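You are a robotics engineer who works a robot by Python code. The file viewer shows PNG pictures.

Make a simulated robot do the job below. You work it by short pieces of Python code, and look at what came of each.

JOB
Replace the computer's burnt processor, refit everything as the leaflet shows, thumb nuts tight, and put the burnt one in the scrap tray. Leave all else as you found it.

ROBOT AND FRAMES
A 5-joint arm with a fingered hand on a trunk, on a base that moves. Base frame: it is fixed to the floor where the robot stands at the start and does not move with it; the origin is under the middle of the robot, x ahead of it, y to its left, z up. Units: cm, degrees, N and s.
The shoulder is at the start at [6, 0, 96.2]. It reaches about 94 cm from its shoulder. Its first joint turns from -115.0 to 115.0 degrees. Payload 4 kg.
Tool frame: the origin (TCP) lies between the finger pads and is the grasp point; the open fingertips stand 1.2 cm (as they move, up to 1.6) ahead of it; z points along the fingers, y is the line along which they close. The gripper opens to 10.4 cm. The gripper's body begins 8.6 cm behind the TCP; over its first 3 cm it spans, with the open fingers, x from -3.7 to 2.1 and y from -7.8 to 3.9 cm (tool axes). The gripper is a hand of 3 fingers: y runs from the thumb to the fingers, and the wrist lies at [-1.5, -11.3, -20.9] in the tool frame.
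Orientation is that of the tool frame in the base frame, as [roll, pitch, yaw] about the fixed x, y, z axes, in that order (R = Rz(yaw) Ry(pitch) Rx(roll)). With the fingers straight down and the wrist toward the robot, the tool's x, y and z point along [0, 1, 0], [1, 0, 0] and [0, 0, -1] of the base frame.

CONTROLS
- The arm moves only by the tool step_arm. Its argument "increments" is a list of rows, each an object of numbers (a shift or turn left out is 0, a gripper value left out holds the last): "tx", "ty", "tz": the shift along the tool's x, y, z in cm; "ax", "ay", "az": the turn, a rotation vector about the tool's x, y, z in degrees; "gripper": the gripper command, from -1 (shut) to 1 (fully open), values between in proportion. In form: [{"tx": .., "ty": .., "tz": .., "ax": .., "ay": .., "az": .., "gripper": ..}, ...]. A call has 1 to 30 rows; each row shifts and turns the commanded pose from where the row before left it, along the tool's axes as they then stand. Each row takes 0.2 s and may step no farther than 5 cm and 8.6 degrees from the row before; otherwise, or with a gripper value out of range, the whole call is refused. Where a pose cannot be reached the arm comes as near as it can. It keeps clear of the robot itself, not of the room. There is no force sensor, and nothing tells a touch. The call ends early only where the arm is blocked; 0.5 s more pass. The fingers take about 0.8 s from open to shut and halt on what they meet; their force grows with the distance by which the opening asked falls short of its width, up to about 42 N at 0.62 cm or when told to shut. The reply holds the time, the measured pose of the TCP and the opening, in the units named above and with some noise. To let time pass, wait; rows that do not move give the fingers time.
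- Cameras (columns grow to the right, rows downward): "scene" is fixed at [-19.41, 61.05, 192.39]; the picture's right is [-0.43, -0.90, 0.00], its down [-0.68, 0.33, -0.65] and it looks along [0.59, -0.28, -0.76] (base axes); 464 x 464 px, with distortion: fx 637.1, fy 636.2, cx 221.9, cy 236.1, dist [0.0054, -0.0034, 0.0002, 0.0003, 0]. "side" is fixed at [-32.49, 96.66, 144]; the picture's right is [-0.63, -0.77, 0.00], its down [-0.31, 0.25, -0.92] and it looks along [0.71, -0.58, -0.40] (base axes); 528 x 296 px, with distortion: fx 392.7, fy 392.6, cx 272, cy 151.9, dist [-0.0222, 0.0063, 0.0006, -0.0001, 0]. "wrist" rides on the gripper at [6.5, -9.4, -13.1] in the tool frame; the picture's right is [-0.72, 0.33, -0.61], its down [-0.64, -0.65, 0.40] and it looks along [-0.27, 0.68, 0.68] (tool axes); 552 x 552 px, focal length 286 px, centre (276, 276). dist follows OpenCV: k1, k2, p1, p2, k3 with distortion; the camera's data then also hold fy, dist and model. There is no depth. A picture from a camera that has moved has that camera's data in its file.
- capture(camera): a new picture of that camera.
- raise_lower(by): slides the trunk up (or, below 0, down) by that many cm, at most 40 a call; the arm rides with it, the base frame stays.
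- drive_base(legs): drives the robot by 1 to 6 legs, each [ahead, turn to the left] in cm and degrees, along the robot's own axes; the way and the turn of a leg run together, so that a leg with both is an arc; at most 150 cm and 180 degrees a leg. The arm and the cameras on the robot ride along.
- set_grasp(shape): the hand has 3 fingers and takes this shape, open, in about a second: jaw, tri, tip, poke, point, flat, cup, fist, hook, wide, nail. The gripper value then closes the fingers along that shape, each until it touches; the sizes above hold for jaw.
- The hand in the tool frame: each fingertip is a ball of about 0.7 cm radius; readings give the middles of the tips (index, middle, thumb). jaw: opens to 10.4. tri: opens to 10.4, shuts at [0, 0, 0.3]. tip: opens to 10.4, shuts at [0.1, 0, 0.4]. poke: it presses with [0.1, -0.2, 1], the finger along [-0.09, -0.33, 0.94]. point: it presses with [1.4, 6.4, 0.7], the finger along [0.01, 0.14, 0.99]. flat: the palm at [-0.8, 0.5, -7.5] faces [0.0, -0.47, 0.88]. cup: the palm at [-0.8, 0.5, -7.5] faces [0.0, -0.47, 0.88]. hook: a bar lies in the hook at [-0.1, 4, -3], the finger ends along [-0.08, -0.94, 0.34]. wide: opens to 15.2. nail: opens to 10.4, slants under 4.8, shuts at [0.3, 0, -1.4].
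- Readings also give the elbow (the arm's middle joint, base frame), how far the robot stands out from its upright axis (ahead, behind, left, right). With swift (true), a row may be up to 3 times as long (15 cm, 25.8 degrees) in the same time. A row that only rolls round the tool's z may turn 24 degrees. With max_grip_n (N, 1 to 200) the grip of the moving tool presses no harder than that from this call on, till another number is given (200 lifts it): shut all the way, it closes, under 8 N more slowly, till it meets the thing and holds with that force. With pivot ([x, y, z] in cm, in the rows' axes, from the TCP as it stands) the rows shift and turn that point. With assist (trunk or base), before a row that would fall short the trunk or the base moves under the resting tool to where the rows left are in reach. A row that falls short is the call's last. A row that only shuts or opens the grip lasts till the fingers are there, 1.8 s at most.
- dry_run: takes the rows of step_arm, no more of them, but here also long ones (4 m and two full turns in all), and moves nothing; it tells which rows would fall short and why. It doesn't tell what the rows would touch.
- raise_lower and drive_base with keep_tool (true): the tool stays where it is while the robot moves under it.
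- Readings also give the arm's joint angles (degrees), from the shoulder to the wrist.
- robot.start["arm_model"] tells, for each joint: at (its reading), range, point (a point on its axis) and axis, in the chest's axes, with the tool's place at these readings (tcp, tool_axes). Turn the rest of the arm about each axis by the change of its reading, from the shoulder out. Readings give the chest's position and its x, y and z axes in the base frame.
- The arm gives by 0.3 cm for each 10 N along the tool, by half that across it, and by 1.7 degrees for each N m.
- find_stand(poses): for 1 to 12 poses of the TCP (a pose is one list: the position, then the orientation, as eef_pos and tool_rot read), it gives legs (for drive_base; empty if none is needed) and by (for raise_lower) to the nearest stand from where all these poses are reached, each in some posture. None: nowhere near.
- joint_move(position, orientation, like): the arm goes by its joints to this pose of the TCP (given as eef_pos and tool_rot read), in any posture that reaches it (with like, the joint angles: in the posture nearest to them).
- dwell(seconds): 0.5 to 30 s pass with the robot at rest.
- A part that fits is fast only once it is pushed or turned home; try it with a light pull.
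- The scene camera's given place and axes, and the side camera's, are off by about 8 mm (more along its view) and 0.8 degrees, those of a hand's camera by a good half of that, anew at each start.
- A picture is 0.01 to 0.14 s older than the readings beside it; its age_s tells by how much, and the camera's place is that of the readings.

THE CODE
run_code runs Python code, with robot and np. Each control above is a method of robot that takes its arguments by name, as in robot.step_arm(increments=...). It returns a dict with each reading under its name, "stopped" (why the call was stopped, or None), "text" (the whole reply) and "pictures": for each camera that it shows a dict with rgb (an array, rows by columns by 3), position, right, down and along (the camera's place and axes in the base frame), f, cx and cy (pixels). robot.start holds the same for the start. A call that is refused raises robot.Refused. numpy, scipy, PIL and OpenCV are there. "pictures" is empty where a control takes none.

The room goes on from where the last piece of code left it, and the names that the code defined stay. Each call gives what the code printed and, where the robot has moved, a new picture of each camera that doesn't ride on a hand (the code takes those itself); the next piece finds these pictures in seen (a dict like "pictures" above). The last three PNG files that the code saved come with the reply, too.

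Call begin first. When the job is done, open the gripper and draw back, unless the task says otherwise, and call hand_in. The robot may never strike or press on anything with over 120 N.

Request:
begin()

```text
The code runs in /workdir/runs/start0.
time: 0.0
eef_pos: [58.5, -33.8, 101.99]
tool_rot: [179.9, -0.1, 55.7]
finger_gap: 10.36
shape: jaw
fingertips: [[0.59, 5.81, 0.34], [-1.05, 5.88, 0.35], [0.01, -5.92, 0.2]]
joint angles: [34.1, 20.7, 0.0, 81.3, 0.0, 40.9, 0.2]
elbow: [18.75, -8.65, 126.59]
trunk travel left (down, up): [-47.5, 51.5]
robot x, y, heading: [-0.13, -0.04, 0.3]
stands out: [64.7, 28.6, 32.6, 39.7]
chest position: [0.02, -0.03, 96.18]
chest axes: [[1.0, 0.0, 0.0], [0.0, 1.0, 0.0], [0.0, 0.0, 1.0]]
at 0 s; pictures: scene, side
```

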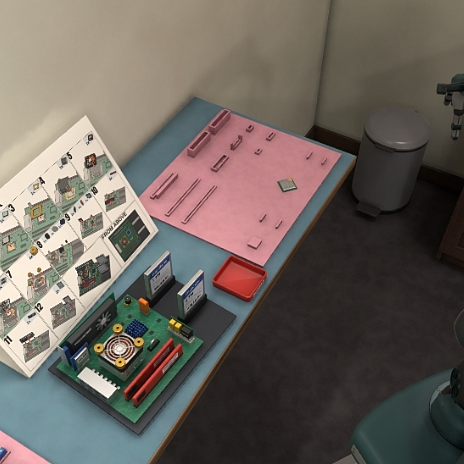

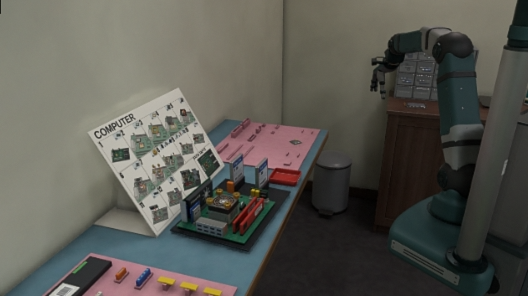

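```python
import pprint, cv2
from PIL import Image
s=robot.start
print({k:v for k,v in s.items() if k not in('pictures','text')})
for k,p in s['pictures'].items():
    print(k,{a:b for a,b in p.items() if a!='rgb'}, p['rgb'].shape)
def sv(im,name,sc=1,box=None):
    if box: im=im[box[1]:box[3],box[0]:box[2]]
    if sc!=1: im=cv2.resize(im,None,fx=sc,fy=sc,interpolation=cv2.INTER_CUBIC)
    Image.fromarray(im).save(name)
sv(s['pictures']['scene']['rgb'],'a.png',2.5)
sv(s['pictures']['side']['rgb'],'b.png',2.5)
r=robot.capture(camera='wrist')
print({a:b for a,b in r['pictures']['wrist'].items() if a!='rgb'})
sv(r['pictures']['wrist']['rgb'],'c.png',1.5)
```

```text
{'stopped': None, 'time': 0.0, 'eef_pos': [58.5, -33.8, 101.99], 'tool_rot': [179.9, -0.1, 55.7], 'finger_gap': 10.36, 'shape': 'jaw', 'fingertips': [[0.59, 5.81, 0.34], [-1.05, 5.88, 0.35], [0.01, -5.92, 0.2]], 'joint angles': [34.1, 20.7, 0.0, 81.3, 0.0, 40.9, 0.2], 'elbow': [18.75, -8.65, 126.59], 'trunk travel left (down, up)': [-47.5, 51.5], 'robot x, y, heading': [-0.13, -0.04, 0.3], 'stands out': [64.7, 28.6, 32.6, 39.7], 'chest position': [0.02, -0.03, 96.18], 'chest axes': [[1.0, 0.0, 0.0], [0.0, 1.0, 0.0], [0.0, 0.0, 1.0]], 'arm_model': {'at': [34.15, 20.74, 0.0, 81.33, 0.0, 40.93, 0.19], 'range': [[-112.0, 112.0], [-18.0, 155.0], [0.0, 0.0], [2.0, 147.0], [0.0, 0.0], [-115.0, 115.0], [-172.0, 172.0]], 'point': [[6.0, 0.0, -9.99], [6.0, 0.0, 0.01], [8.98, -2.02, 9.53], [18.83, -8.71, 30.42], [28.66, -15.37, 31.71], [48.18, -28.61, 26.67], [51.67, -30.98, 21.08]], 'axis': [[0.0, 0.0, -1.0], [0.5613, 0.8276, 0.0], [0.0, 0.0, 0.0], [0.5613, 0.8276, 0.0], [0.0, 0.0, 0.0], [0.5613, 0.8276, 0.0], [0.4982, -0.3379, -0.7985]], 'slides': [False, False, False, False, False, False, False], 'tcp': [58.43, -33.73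, 5.75], 'tool_axes': [[0.5635, 0.8261, 0.002], [0.8261, -0.5635, 0.0002], [0.0013, 0.0016, -1.0]]}}
scene {'position': array([-19.41,  61.05, 192.39]), 'right': array([-0.4327, -0.9016,  0.    ]), 'down': array([-0.6847,  0.3286, -0.6506]), 'along': array([ 0.5866, -0.2815, -0.7594]), 'f': 637.1, 'cx': 221.9, 'cy': 236.1, 'fy': 636.2, 'dist': array([ 0.0054, -0.0034,  0.0002,  0.0003,  0.    ]), 'model': 'radial', 'age_s': 0.134} (464, 464, 3)
wrist {'position': array([ 54.29, -23.1 , 115.12]), 'right': array([-0.1369, -0.7795,  0.6112]), 'down': array([-0.9   , -0.1598, -0.4056]), 'along': array([ 0.4138, -0.6056, -0.6797]), 'f': 285.7, 'cx': 276.0, 'cy': 276.0, 'age_s': 0.111} (552, 552, 3)
side {'position': array([-32.49,  96.66, 144.  ]), 'right': array([-0.6338, -0.7735,  0.    ]), 'down': array([-0.3095,  0.2536, -0.9165]), 'along': array([ 0.7089, -0.5809, -0.4001]), 'f': 392.7, 'cx': 272.0, 'cy': 151.9, 'fy': 392.6, 'dist': array([-0.0222,  0.0063,  0.0006, -0.0001,  0.    ]), 'model': 'radial', 'age_s': 0.111} (296, 528, 3)
{'position': array([ 54.29, -23.1 , 115.12]), 'right': array([-0.1369, -0.7795,  0.6112]), 'down': array([-0.9   , -0.1598, -0.4056]), 'along': array([ 0.4138, -0.6056, -0.6797]), 'f': 285.7, 'cx': 276.0, 'cy': 276.0, 'age_s': 0.111}
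at 0 s; pictures: a.png, b.png, c.png
```

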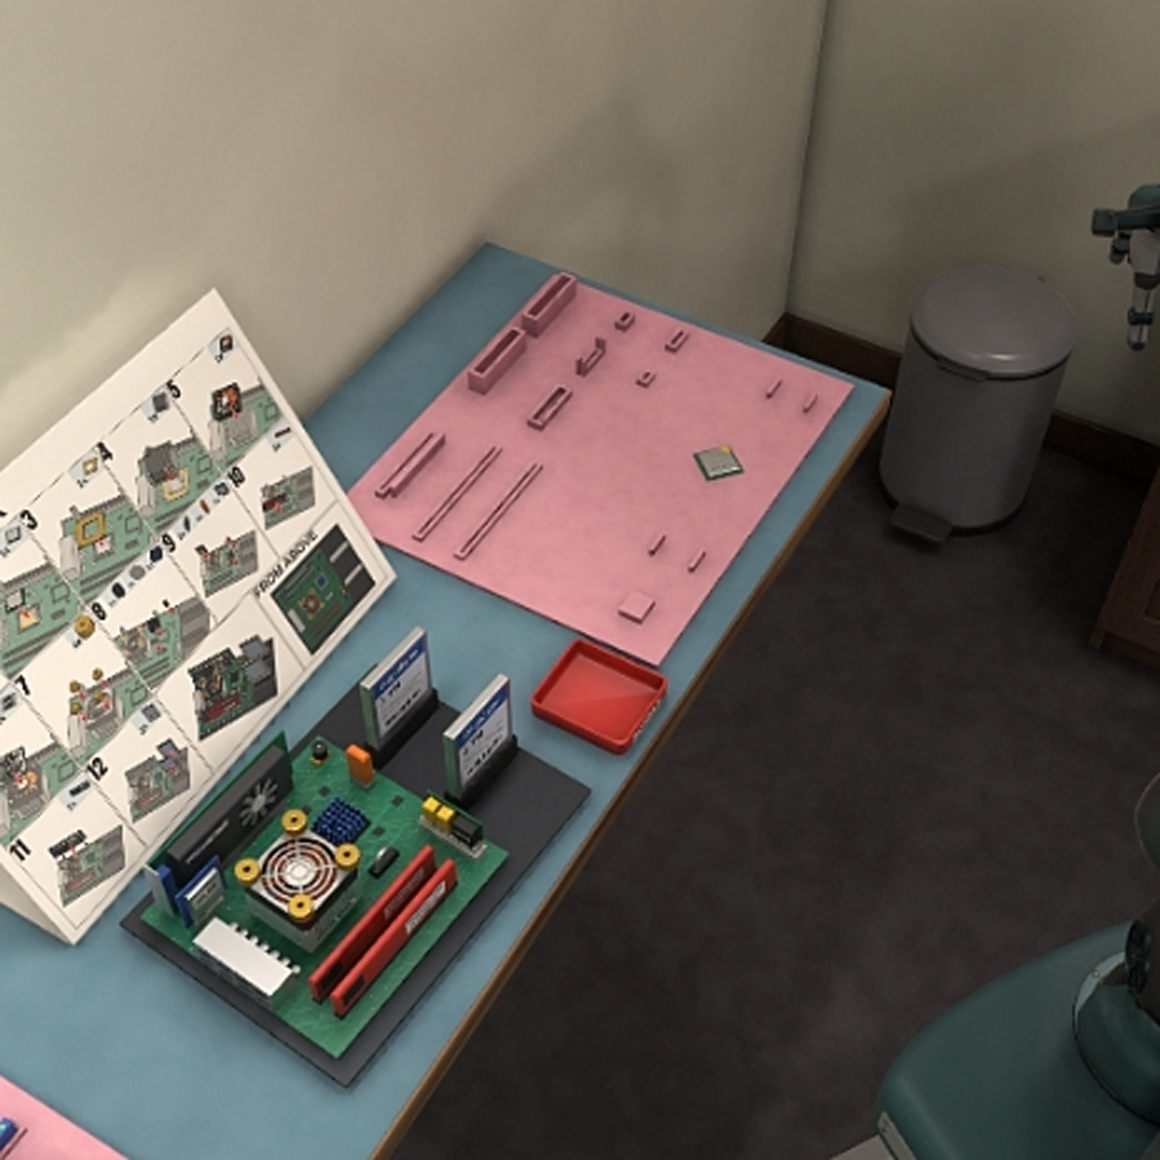

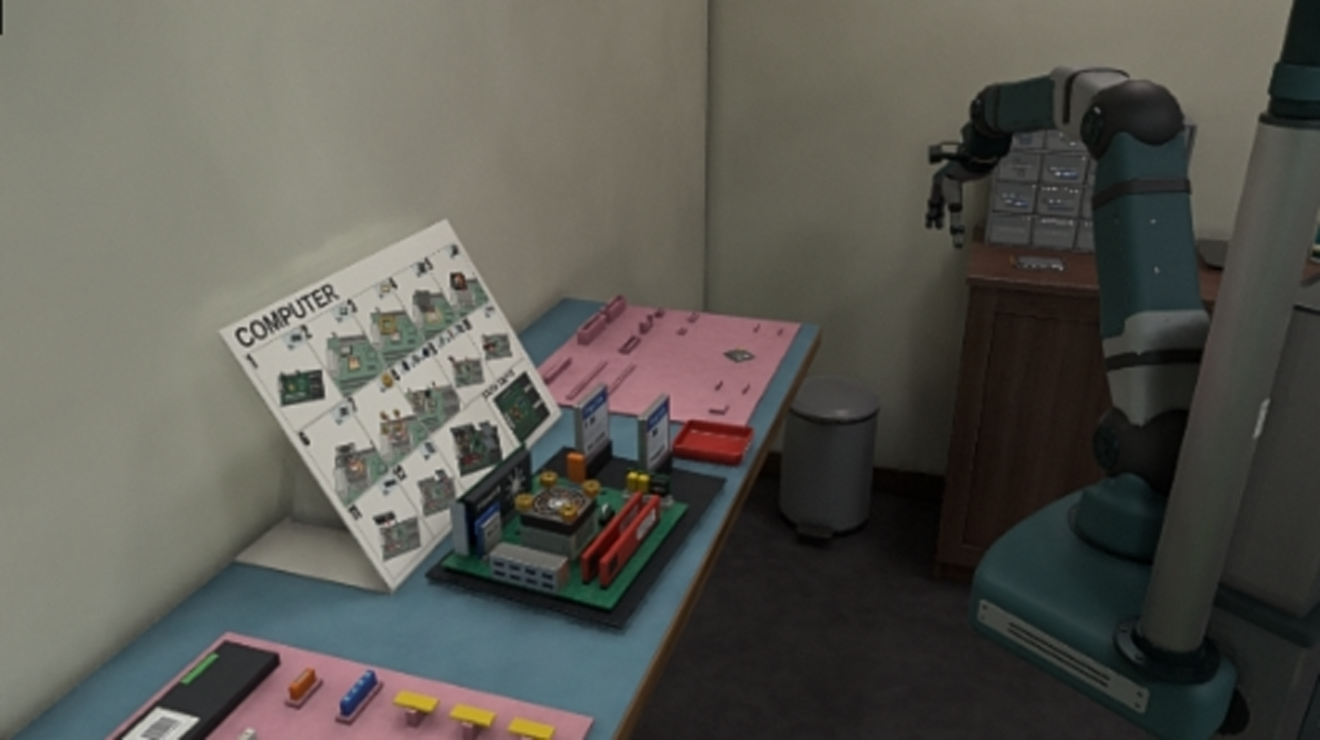

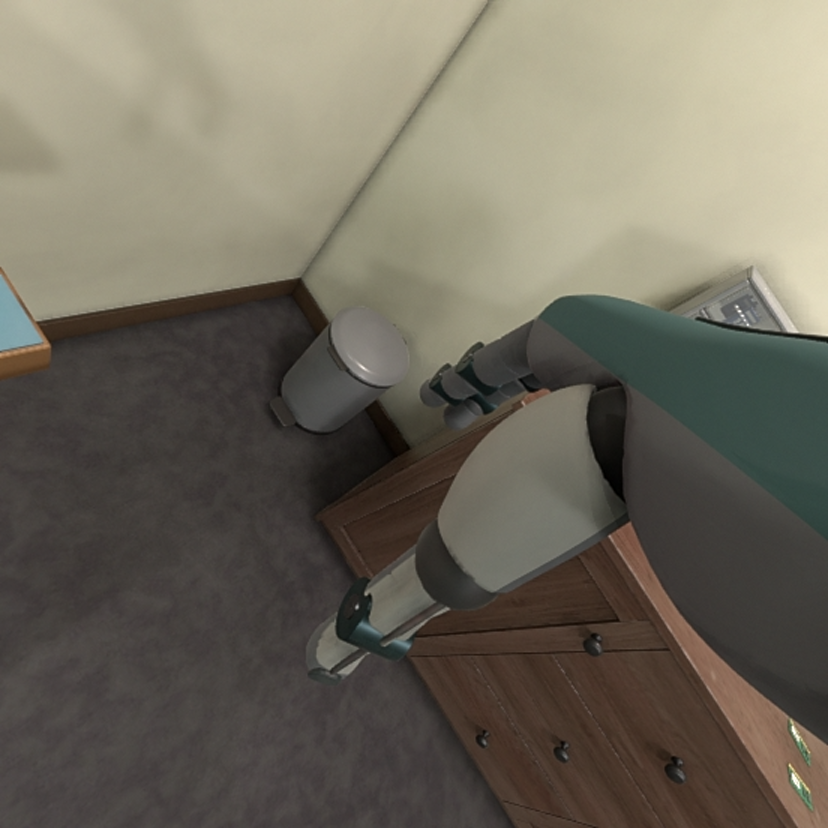

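```python
from scipy.spatial.transform import Rotation as Rot
def ray(p,u,v):
    fx=p['f'];fy=p.get('fy',fx)
    K=np.array([[fx,0,p['cx']],[0,fy,p['cy']],[0,0,1]])
    if 'dist' in p:
        x,y=cv2.undistortPoints(np.array([[[u,v]]],float),K,np.array(p['dist'],float))[0,0]
    else: x,y=(u-p['cx'])/fx,(v-p['cy'])/fy
    d=x*np.array(p['right'])+y*np.array(p['down'])+np.array(p['along'])
    return np.array(p['position'],float),d/np.linalg.norm(d)
def tri(obs):
    A=np.zeros((3,3));b=np.zeros(3);rs=[ray(*o) for o in obs]
    for o,d in rs:
        M=np.eye(3)-np.outer(d,d);A+=M;b+=M@o
    X=np.linalg.solve(A,b)
    return X,[float(np.linalg.norm(np.cross(X-o,d))) for o,d in rs]
def onz(p,u,v,z):
    o,d=ray(p,u,v);return o+d*(z-o[2])/d[2]
def proj(p,X):
    X=np.array(X,float)-p['position'];x=X@p['right'];y=X@p['down'];z=X@p['along']
    x=x/z;y=y/z
    if 'dist' in p:
        k=p['dist'];r2=x*x+y*y;g=1+k[0]*r2+k[1]*r2*r2;x=x*g;y=y*g
    return np.array([p['cx']+p['f']*x,p['cy']+p.get('fy',p['f'])*y]).T
np.set_printoptions(precision=2,suppress=True,linewidth=150)
S0=s['pictures']['scene'];D0=s['pictures']['side']
pts={'bench corner FR':((890,393),(820,327)),'bench BR':((487,241),(563,298)),'mat FR':((853,385),(800,323)),'cpu':((719,463),(738,355)),
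'plate FL':((346,1085),(620,628)),'plate FR':((590,790),(725,480)),'plate BL':((121,922),(427,574)),'leaf TR':((214,289),(446,220)),'leaf BR':((396,577),(561,412)),'leaf BL':((74,944),(391,590)),
'fan':((298,870),(558,500)),'pad':((637,605),(718,408)),'tray':((598,697),(712,443))}
for k,(a,b) in pts.items():
    print(k,*tri([(S0,a[0]/2.5,a[1]/2.5),(D0,b[0]/2.5,b[1]/2.5)]))
print(s['text'])
```

```text
bench corner FR [ 71.19 -18.65  86.63] [0.16036612473428266, 0.16036612473424952]
bench BR [109.41   7.32  87.28] [0.04844251332717595, 0.048442513327176695]
mat FR [ 72.7  -15.26  87.73] [0.07595180312465181, 0.07595180312463141]
cpu [69.27  1.65 87.43] [0.13677836313725264, 0.13677836313725994]
plate FL [27.77 54.36 87.06] [0.033856893807659584, 0.03385689380764455]
plate FR [42.18 28.52 87.05] [0.09891700967515521, 0.09891700967515812]
plate BL [46.15 64.73 87.72] [0.15388436113361095, 0.15388436113361537]
leaf TR [ 81.68  42.02 112.71] [0.20963429542456027, 0.20963429542457304]
leaf BR [68.76 34.11 87.81] [0.03775582797780023, 0.03775582797779631]
leaf BL [46.17 68.41 87.42] [0.026789455747718384, 0.026789455747721548]
fan [41.07 52.18 93.75] [0.027116642219034235, 0.027116642219035637]
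pad [57.2  16.47 87.34] [0.042618184591067136, 0.042618184591095815]
tray [49.78 23.97 87.43] [0.06529426454232184, 0.06529426454232287]
time: 0.0
eef_pos: [58.5, -33.8, 101.99]
tool_rot: [179.9, -0.1, 55.7]
finger_gap: 10.36
shape: jaw
fingertips: [[0.59, 5.81, 0.34], [-1.05, 5.88, 0.35], [0.01, -5.92, 0.2]]
joint angles: [34.1, 20.7, 0.0, 81.3, 0.0, 40.9, 0.2]
elbow: [18.75, -8.65, 126.59]
trunk travel left (down, up): [-47.5, 51.5]
robot x, y, heading: [-0.13, -0.04, 0.3]
stands out: [64.7, 28.6, 32.6, 39.7]
chest position: [0.02, -0.03, 96.18]
chest axes: [[1.0, 0.0, 0.0], [0.0, 1.0, 0.0], [0.0, 0.0, 1.0]]
at 0 s; pictures: none, as the robot has not moved
```

```python
from scipy.optimize import least_squares
AM=s['arm_model'];JI=[0,1,3,5,6]
q0=np.array(AM['at']);JP=np.array(AM['point']);JA=np.array(AM['axis'])
T0p=np.array(AM['tcp']);T0R=Rot.from_matrix(np.array(AM['tool_axes']).T).as_matrix()
LO=np.array([AM['range'][i][0] for i in JI]);HI=np.array([AM['range'][i][1] for i in JI])
def rv(v): return Rot.from_rotvec(np.radians(v)).as_matrix()
def fk_c(q5):
    R=np.eye(3);t=np.zeros(3)
    for k,i in enumerate(JI):
        a=JA[i]/np.linalg.norm(JA[i]);Ri=rv(a*(q5[k]-q0[i]))
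        t=t+R@(JP[i]-Ri@JP[i]);R=R@Ri
    return R@T0p+t,R@T0R
ST={}
def upd(r):
    for k,v in r.items():
        if k not in('pictures','text'): ST[k]=v
    return r
upd(s)
def Rz(a): return rv([0,0,a])
def chest():
    return np.array(ST['chest position']),np.array(ST['chest axes']).T
def fk(q5):
    c,C=chest();p,R=fk_c(q5);return c+C@p,C@R
def curq(): return np.array([ST['joint angles'][i] for i in JI])
def cur(): return np.array(ST['eef_pos'],float),Rot.from_euler('xyz',ST['tool_rot'],degrees=True).as_matrix()
def eul(R): return Rot.from_matrix(R).as_euler('xyz',degrees=True)
def show(r=None):
    print({k:ST[k] for k in('time','eef_pos','tool_rot','finger_gap','joint angles','robot x, y, heading','chest position','stopped')})
print(fk(curq())[0],eul(fk(curq())[1]))
r=upd(robot.raise_lower(by=16));print(r['text'])
print(fk(curq())[0],eul(fk(curq())[1]))
r=robot.dry_run(increments=[{'az':10}]);print(r['text'])
```

```text
[ 58.5  -33.72 102.  ] [179.89  -0.12  55.74]
time: 2.5
eef_pos: [58.47, -33.62, 117.79]
tool_rot: [179.9, -0.1, 55.7]
finger_gap: 10.36
shape: jaw
fingertips: [[0.59, 5.81, 0.34], [-1.05, 5.88, 0.35], [0.01, -5.92, 0.2]]
joint angles: [34.2, 20.7, 0.0, 81.3, 0.0, 41.0, 0.2]
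elbow: [18.92, -8.79, 142.59]
trunk travel left (down, up): [-63.5, 35.5]
robot x, y, heading: [-0.13, -0.04, 0.3]
stands out: [64.7, 28.6, 32.6, 39.7]
chest position: [-0.07, -0.01, 112.13]
chest axes: [[1.0, 0.0, 0.0], [0.0, 1.0, 0.0], [0.0, 0.0, 1.0]]
[ 58.32 -33.78 117.93] [179.99  -0.12  55.64]
would fall short: row 1 (row 1: the arm can't take that pose from this posture; short by 0.2 cm and 8.0 degrees; no clear posture reaches the last pose from here; with assist the robot looks for a place from which the rows are in reach)
fingertips at the last pose, as now bent (base frame): [[63.0, -37.3, 117.6], [61.9, -38.6, 117.5], [54.2, -29.6, 117.7]]
at 2 s; pictures: scene, side
```

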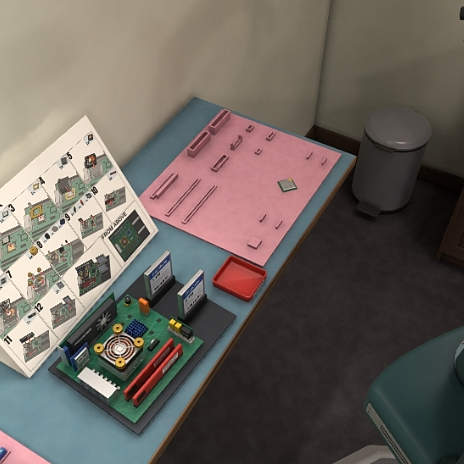

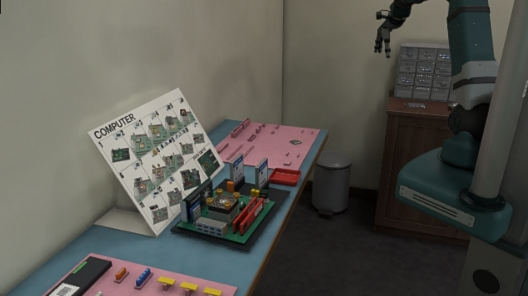

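```python
CH={}
def calib_chest():
    p,R=cur();pc,Rc=fk_c(curq())
    M=R@Rc.T;yaw=np.degrees(np.arctan2(M[1,0]-M[0,1],M[0,0]+M[1,1]))
    C=Rz(yaw);CH['C']=C;CH['c']=p-C@pc;CH['yaw']=yaw
def chest(): return CH['c'],CH['C']
calib_chest();print(CH)
CMD={}
def sync():
    calib_chest();CMD['q']=curq();CMD['p'],CMD['R']=fk(CMD['q'])
sync()
def solve(res,qi=None):
    qi=np.clip(CMD['q'] if qi is None else qi,LO+1e-3,HI-1e-3)
    o=least_squares(lambda q:res(*fk(q),q),qi,bounds=(LO,HI),xtol=1e-9,ftol=1e-9)
    return o.x,np.linalg.norm(o.fun)
def ik_z(p,zd=(0,0,-1),qi=None,off=(0,0,0)):
    zd=np.array(zd,float);zd/=np.linalg.norm(zd);p=np.array(p,float);off=np.array(off,float)
    return solve(lambda P,R,q:np.r_[P+R@off-p,30*(R[:,2]-zd)],qi)
def ik_y(p,yd,qi=None,off=(0,0,0)):
    yd=np.array(yd,float);yd/=np.linalg.norm(yd);p=np.array(p,float);off=np.array(off,float)
    return solve(lambda P,R,q:np.r_[P+R@off-p,30*(R[:,1]-yd)],qi)
def rows_from(poses,grip=None):
    rows=[];p,R=CMD['p'],CMD['R']
    for P,Q in poses:
        t=R.T@(P-p);a=np.degrees(Rot.from_matrix(R.T@Q).as_rotvec())
        d=dict(tx=float(t[0]),ty=float(t[1]),tz=float(t[2]),ax=float(a[0]),ay=float(a[1]),az=float(a[2]))
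        if grip is not None:d['gripper']=float(grip)
        rows.append(d);p,R=P,Q
    return rows
def run_q(qs,grip=None,**kw):
    r=None
    for i in range(0,len(qs),30):
        part=qs[i:i+30];poses=[fk(q) for q in part]
        r=upd(robot.step_arm(increments=rows_from(poses,grip),**kw))
        CMD['q']=np.array(part[-1]);CMD['p'],CMD['R']=poses[-1]
        if r['stopped']:
            print('STOPPED',r['stopped']);print(r['text']);raise RuntimeError('stopped')
    return r
def jmove(qt,step=3.5,ang=6,**kw):
    qa=CMD['q'];qt=np.array(qt,float);n=1
    while True:
        qs=[qa+(qt-qa)*k/n for k in range(n+1)];ps=[fk(q) for q in qs]
        ok=all(np.linalg.norm(ps[k+1][0]-ps[k][0])<=step and np.degrees(Rot.from_matrix(ps[k][1].T@ps[k+1][1]).magnitude())<=ang for k in range(n))
        if ok:break
        n+=1
    return run_q(qs[1:],**kw)
def err():
    p,R=cur();return p-CMD['p'],np.degrees(Rot.from_matrix(R@CMD['R'].T).as_rotvec())
PICS=[]
def cap(cam='wrist'):
    r=upd(robot.capture(camera=cam));p=r['pictures'][cam];p['eef']=cur();p['tips']=r['fingertips'];p['q']=curq();PICS.append(p);return p
q,e=ik_z([36,36,118]);print(q,e)
r=jmove(q);show();print(err());print(list(r['pictures']))
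p=cap();sv(p['rgb'],'a.png',2)
```

```text
{'C': array([[ 1., -0.,  0.],
       [ 0.,  1.,  0.],
       [ 0.,  0.,  1.]]), 'c': array([  0.05,   0.09, 111.99]), 'yaw': np.float64(0.05651208560344392)}
[-48.27  -5.5  113.19  35.32  -0.  ] 2.1656054356432518e-14
{'time': 8.2, 'eef_pos': [35.97, 35.81, 118.14], 'tool_rot': [-180.0, 0.3, 138.7], 'finger_gap': 10.36, 'joint angles': [-48.2, -5.6, 0.0, 113.4, 0.0, 35.1, -0.4], 'robot x, y, heading': [-0.13, -0.04, 0.3], 'chest position': [-0.07, 0.0, 112.14], 'stopped': None}
(array([-0.03, -0.19,  0.14]), array([-0.2 , -0.22,  0.37]))
[]
Traceback (most recent call last):
  File "code4", line 55, in <module>
    p=cap();sv(p['rgb'],'a.png',2)
  File "code4", line 52, in cap
    r=upd(robot.capture(camera=cam));p=r['pictures'][cam];p['eef']=cur();p['tips']=r['fingertips'];p['q']=curq();PICS.append(p);return p
                                                                                   ~^^^^^^^^^^^^^^
KeyError: 'fingertips'
at 8 s; pictures: scene, side
```

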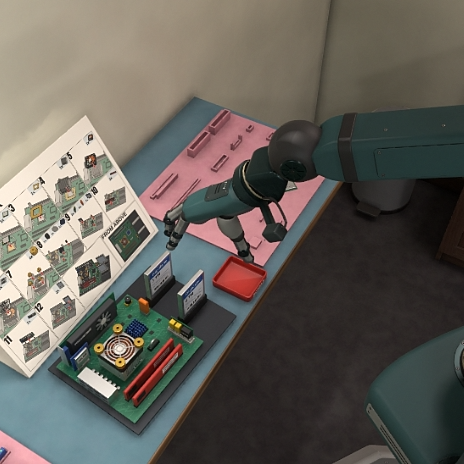

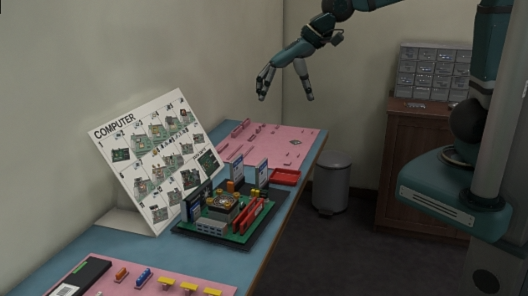

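```python
def cap(cam='wrist'):
    r=upd(robot.capture(camera=cam));p=r['pictures'][cam];p['eef']=cur();p['tips']=ST['fingertips'];p['q']=curq();PICS.append(p);return p
r=robot.capture(camera='wrist');print(r.keys(),r['text'])
p=cap();sv(p['rgb'],'a.png',2)
P,R=cur()
print(R.T@(p['position']-P),R.T@p['right'],R.T@p['down'],R.T@p['along'])
```

```text
dict_keys(['stopped', 'text', 'taken', 'pictures']) taken
[  6.44  -9.41 -13.11] [-0.72  0.33 -0.61] [-0.64 -0.65  0.4 ] [-0.27  0.68  0.68]
at 8 s; pictures: a.png
```

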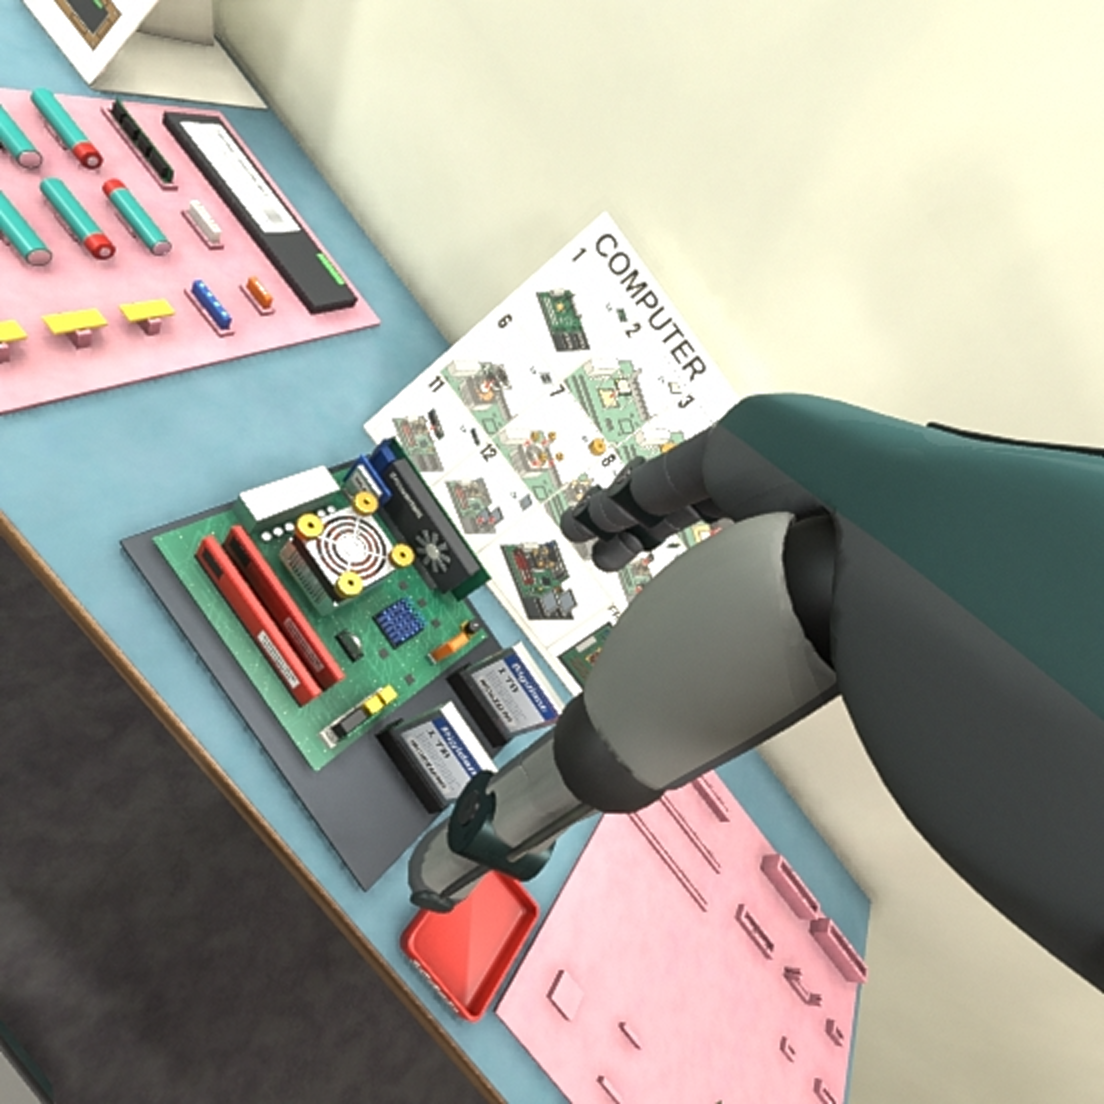

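```python
def nrm(v): v=np.array(v,float);return v/np.linalg.norm(v)
P,R=cur();p=PICS[-1]
CAMp=np.array([6.47,-9.4,-13.1]);CAMR=Rot.from_matrix(np.c_[R.T@p['right'],R.T@p['down'],R.T@p['along']]).as_matrix()
def camat(P,R):
    M=R@CAMR;return dict(position=P+R@CAMp,right=M[:,0],down=M[:,1],along=M[:,2],f=285.7,cx=276.,cy=276.)
LBL=np.array([46.17,68.41,87.5]);LBR=np.array([68.76,34.11,87.6]);LTR=np.array([81.68,42.02,112.71])
Lu=nrm(LBR-LBL);Lv=LTR-LBR;Lv=nrm(Lv-Lu*(Lv@Lu));Ln=np.cross(Lu,Lv);print(Lu,Lv,Ln,np.linalg.norm(LBR-LBL),np.linalg.norm(LTR-LBR))
def rect(p,O,U,V,w,h,sc):
    # O top-left, U right, V down
    xs=(np.arange(int(w*sc))+.5)/sc;ys=(np.arange(int(h*sc))+.5)/sc
    X=O[None,None]+xs[None,:,None]*U+ys[:,None,None]*V
    uv=proj(p,X.reshape(-1,3)).reshape(len(ys),len(xs),2).astype(np.float32)
    return cv2.remap(p['rgb'],uv[...,0],uv[...,1],cv2.INTER_CUBIC)
r=upd(robot.set_grasp(shape='fist'));print(r['text'])
p=cap();sv(p['rgb'],'a.png',1.5)
sv(rect(p,LBL+Lv*30-Lu,Lu,-Lv,43,31,25),'b.png')
```

```text
[ 0.55 -0.84  0.  ] [0.43 0.29 0.86] [-0.72 -0.47  0.52] 41.07076941085959 29.325869126080477
time: 9.8
eef_pos: [35.94, 35.85, 118.14]
tool_rot: [180.0, 0.3, 138.5]
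finger_gap: 0.0
shape: fist
fingertips: [[0.65, -0.58, -5.39], [-1.0, -0.66, -5.54], [2.14, 2.1, -2.0]]
joint angles: [-48.3, -5.6, 0.0, 113.4, 0.0, 35.1, -0.3]
elbow: [6.26, 0.3, 146.57]
trunk travel left (down, up): [-63.5, 35.5]
robot x, y, heading: [-0.13, -0.04, 0.3]
stands out: [40.3, 28.6, 40.1, 32.6]
chest position: [-0.07, 0.0, 112.14]
chest axes: [[1.0, 0.0, 0.0], [0.0, 1.0, -0.0001], [0.0, 0.0001, 1.0]]
at 10 s; pictures: scene, side, a.png, b.png
```

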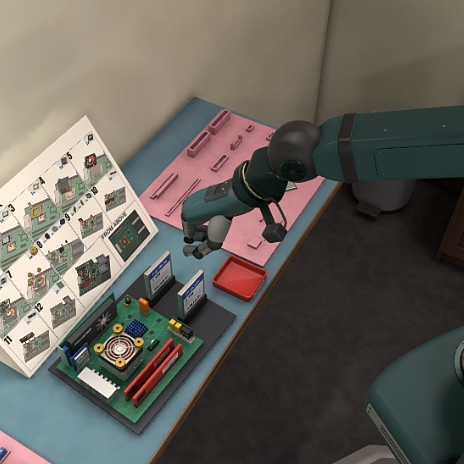

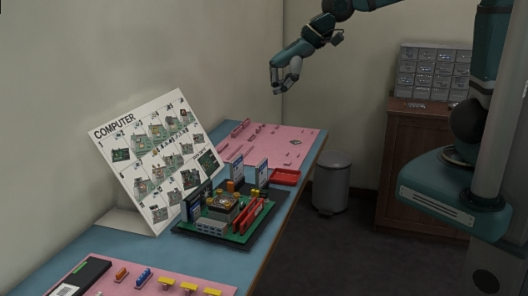

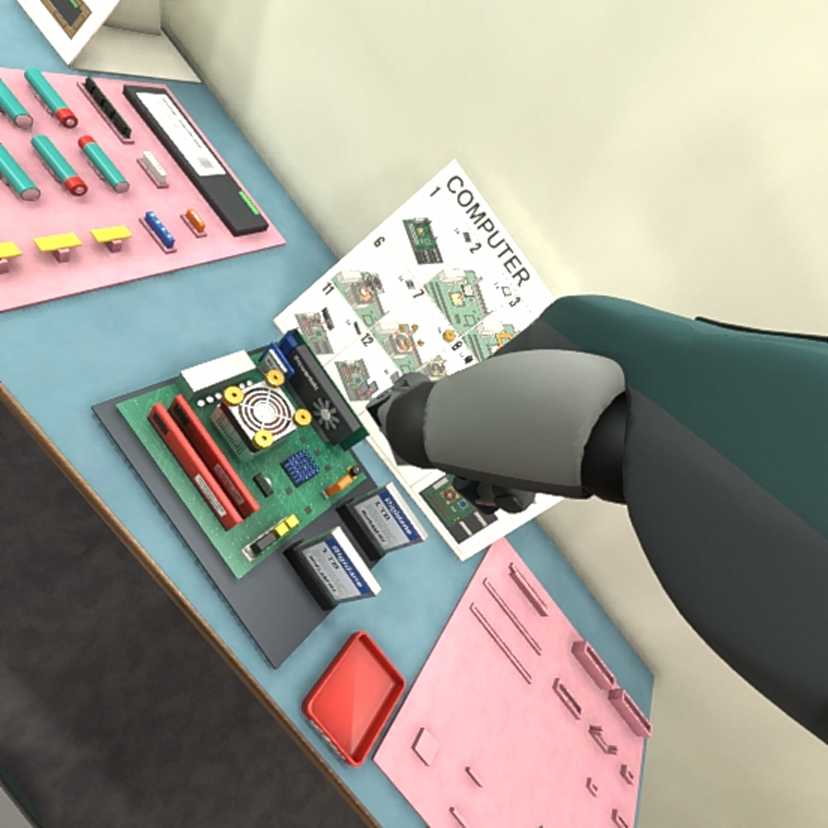

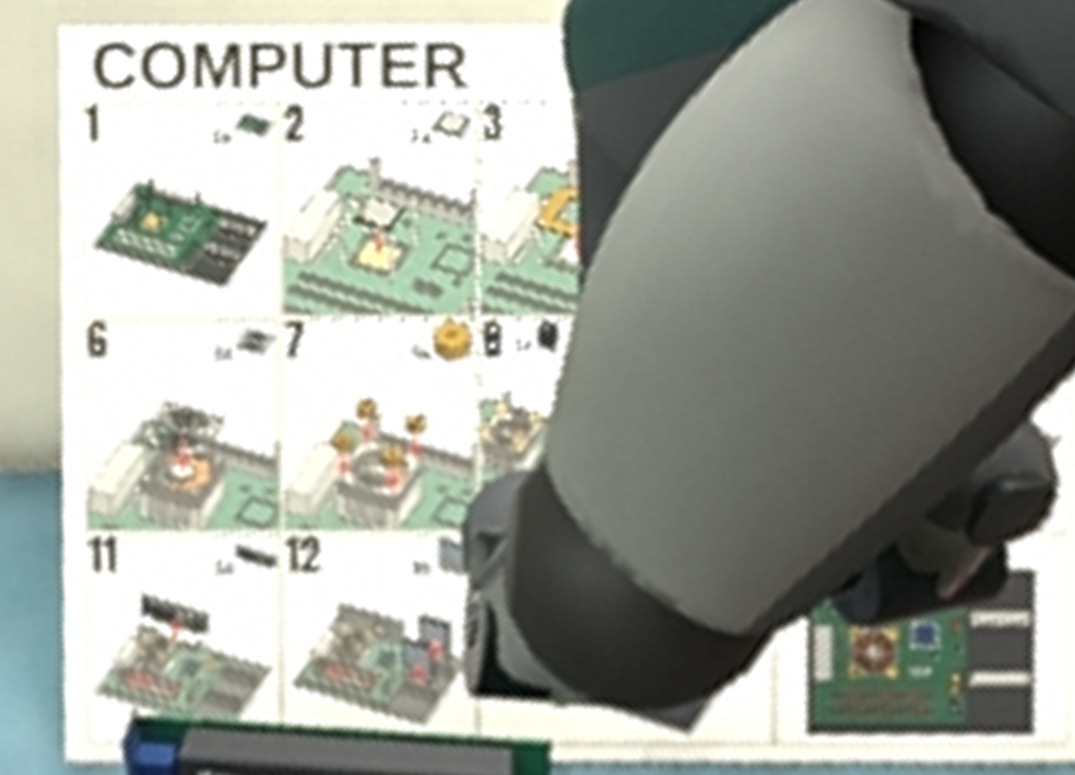

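```python
import itertools
def panel(c,rw): return LBL+Lu*((85+198*(c+.5))/25-1)+Lv*(30-(210+215*rw)/25)
HP=[(np.array(x),0.3) for x in itertools.product([-2.8,2.8],[-5.2,4.1],[-12.9,-6,-1.2])]+[(CAMp,3.5),(np.array([-1.5,-11.3,-20.9]),6.5),(np.array([-1.5,-7.1,-15.3]),5),(np.array([-1.5,-15.5,-26.5]),6.5)]
def clear(P,R):
    m=99
    for x,rad in HP:
        X=P+R@x
        d=(X-LBL)@Ln-rad
        h=(X-LBL)@Lv
        if h>30: d=max(d,h-30-rad)
        m=min(m,d,X[2]-rad-98, 105-(X[0]*.829+X[1]*.559)-rad-10)
    return m
def view_cost(q,T,N,rad=4.5,clr=3.5):
    P,R=fk(q);c=camat(P,R);d=T-c['position'];z=d@c['along']
    if z<3:return 1e3-z
    U=nrm(np.cross(N,[0.3,0.2,1]) if abs(N[2])<.9 else np.cross(N,[1,0,0]));V=np.cross(N,U)
    pts=np.array([T,T+U*rad,T-U*rad,T+V*rad,T-V*rad])
    if ((pts-c['position'])@c['along']).min()<2: return 500
    uv=proj(c,pts)
    J=np.c_[(uv[1]-uv[2]),(uv[3]-uv[4])]/(2*rad);sv_=np.linalg.svd(J)[1]
    pen=0
    for u,v in uv:
        pen+=max(0,15-u)+max(0,15-v)+max(0,u-537)+max(0,v-537)+max(0,min(u-235,v-185))
    face=-(d@N)/np.linalg.norm(d)
    return -sv_[1]+0.3*pen+10*max(0,clr-clear(P,R))+100*max(0,0.75-face)+0.01*abs(q[4])
from scipy.optimize import minimize
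def best_view(T,N,qi,**kw):
    best=None
    for dq in([0,0,0,0,0],[0,10,-10,0,30],[0,10,-10,0,-30],[0,10,-10,-20,60]):
        o=minimize(lambda q:view_cost(q,T,N,**kw)+10*np.maximum(0,np.r_[LO+3-q,q-HI+3]).sum(),qi+dq,method='Nelder-Mead',options=dict(maxfev=500,initial_simplex=np.vstack([qi+dq,qi+dq+8*np.eye(5)])))
        if best is None or o.fun<best.fun:best=o
    return best.x,best.fun
VQ={}
for c,rw in[(1,0),(2,0),(3,0),(4,0),(0,1),(1,1),(4,2),(2.75,2)]:
    q,f=best_view(panel(c,rw),Ln,CMD['q']);VQ[c,rw]=q;P,R=fk(q);print(c,rw,q,round(f,1),P,round(clear(P,R),1))
```

```text
1 0 [-38.83  46.85  63.04  40.22  38.19] -16.6 [ 60.03  47.96 102.61] 3.5
2 0 [-29.63  40.74  77.02  -0.7  -13.27] -16.0 [ 72.92  38.97 107.99] 3.5
3 0 [-37.35  45.88  69.   -19.81 -21.35] -18.4 [ 72.56  51.1  115.52] 3.5
4 0 [-23.18  55.5   43.94  61.27  37.87] -19.1 [ 70.6   31.47 103.18] 3.5
0 1 [-38.3   38.69  83.06  13.48  -3.34] -13.6 [ 60.35  44.72 101.43] 3.5
1 1 [-48.92  47.43  68.45  -9.61 -16.4 ] -17.5 [ 59.92  62.7  109.85] 3.5
4 2 [-34.42  41.71  71.47  10.17 -21.42] -12.9 [ 69.45  43.78 108.18] 3.6
2.75 2 [-34.94  41.1   89.19 -20.37   0.52] -16.6 [ 67.04  44.68 103.72] 3.5
at 10 s; pictures: none, as the robot has not moved
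```

```python
QH=CMD['q'].copy()
def pathclear(qa,qb): return min(clear(*fk(qa+(qb-qa)*t)) for t in np.linspace(0,1,25))
def safe_to(q):
    qa=CMD['q']
    if pathclear(qa,q)>=3.0: return jmove(q)
    for t in(.2,.35,.5,.75,1):
        m=(qa+q)/2;m=m+(np.r_[m[0],QH[1:4],m[4]]-m)*t
        if pathclear(qa,m)>=3 and pathclear(m,q)>=3:
            jmove(m);return jmove(q)
    raise RuntimeError('no path')
LP={}
for k in[(1,0),(2,0),(3,0)]:
    safe_to(VQ[k]);p=cap();LP[k]=p;print(err())
    T=panel(*k)
    sv(rect(p,T-Lu*9+Lv*6,Lu,-Lv,18,13,60),f'p{k[0]}.png')
```

```text
(array([-0.06, -0.12,  0.11]), array([-0.18,  0.3 , -0.1 ]))
(array([ 0.14, -0.05,  0.21]), array([-0.17, -0.11, -0.01]))
(array([-0.02, -0.06,  0.17]), array([-0.13,  0.1 , -0.05]))
at 18 s; pictures: scene, side, p1.png, p2.png, p3.png
```

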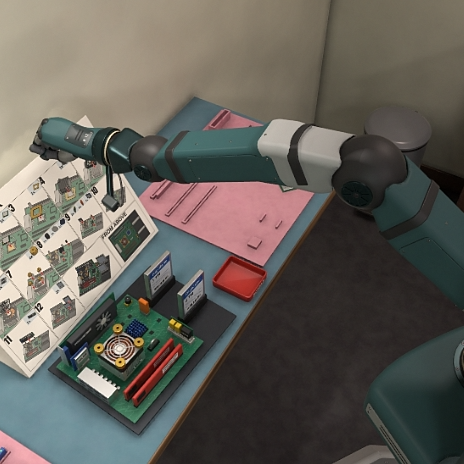

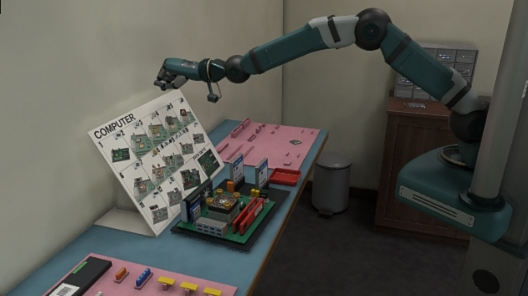

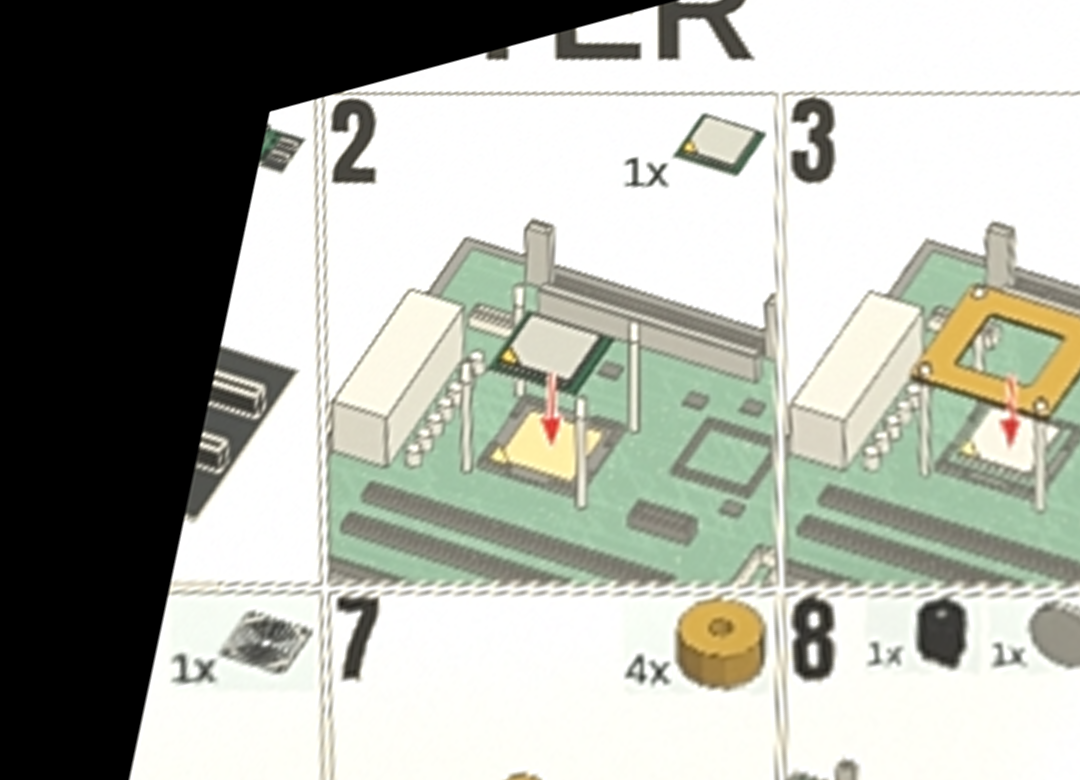

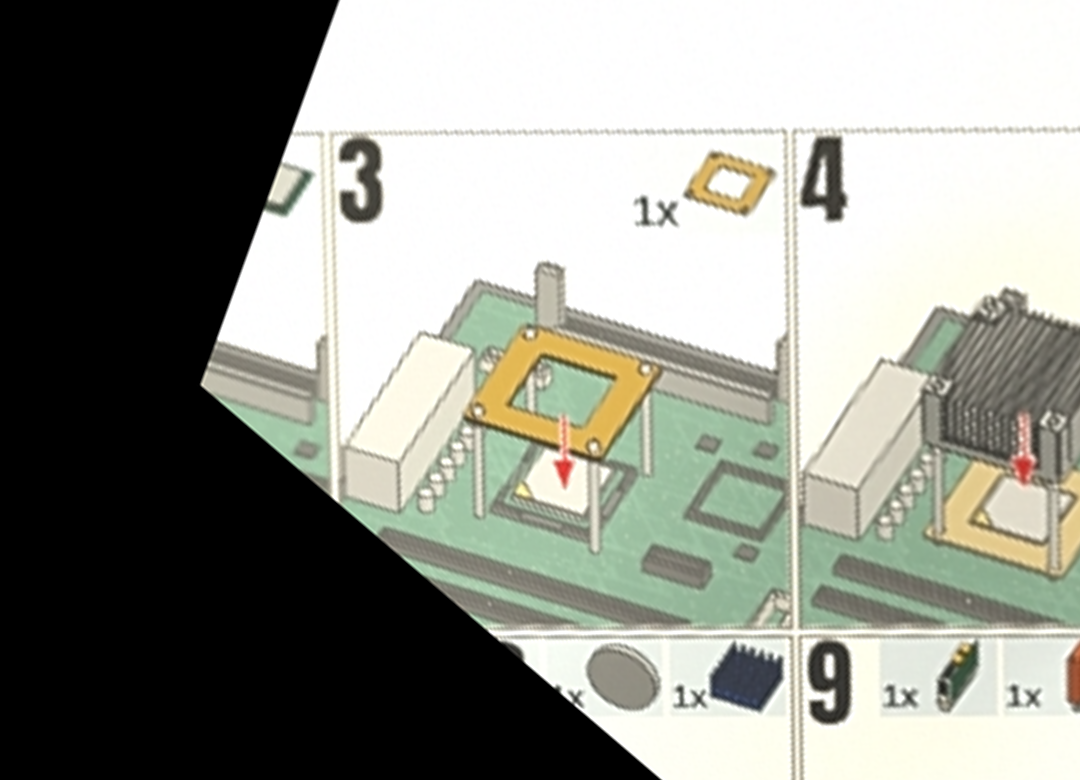

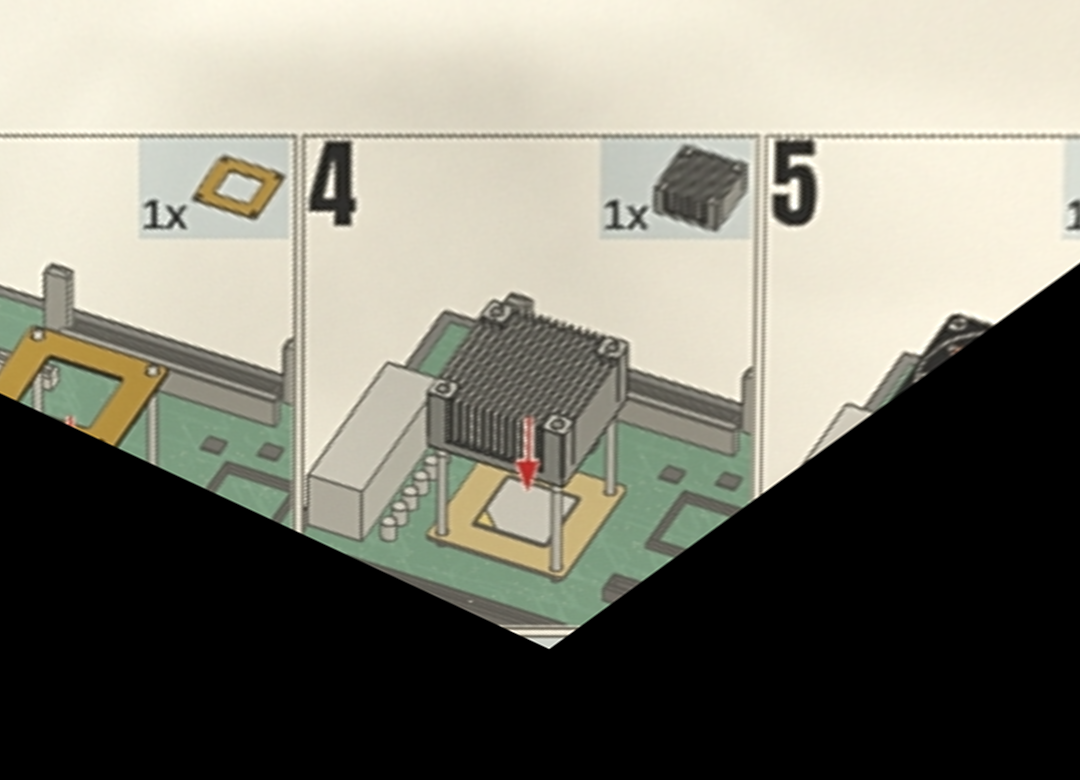

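```python
for i,k in enumerate([(4,0),(1,1),(0,1)]):
    safe_to(VQ[k]);p=cap();LP[k]=p;print(err())
    T=panel(*k)
    sv(rect(p,T-Lu*9+Lv*6,Lu,-Lv,18,13,60),f'p{i}.png')
```

```text
(array([-0.  , -0.03,  0.1 ]), array([ 0.1 ,  0.03, -0.15]))
(array([ 0.07, -0.13,  0.37]), array([-0.02, -0.2 ,  0.04]))
(array([ 0.03, -0.03,  0.18]), array([ 0.21, -0.17, -0.12]))
at 29 s; pictures: scene, side, p0.png, p1.png, p2.png
```

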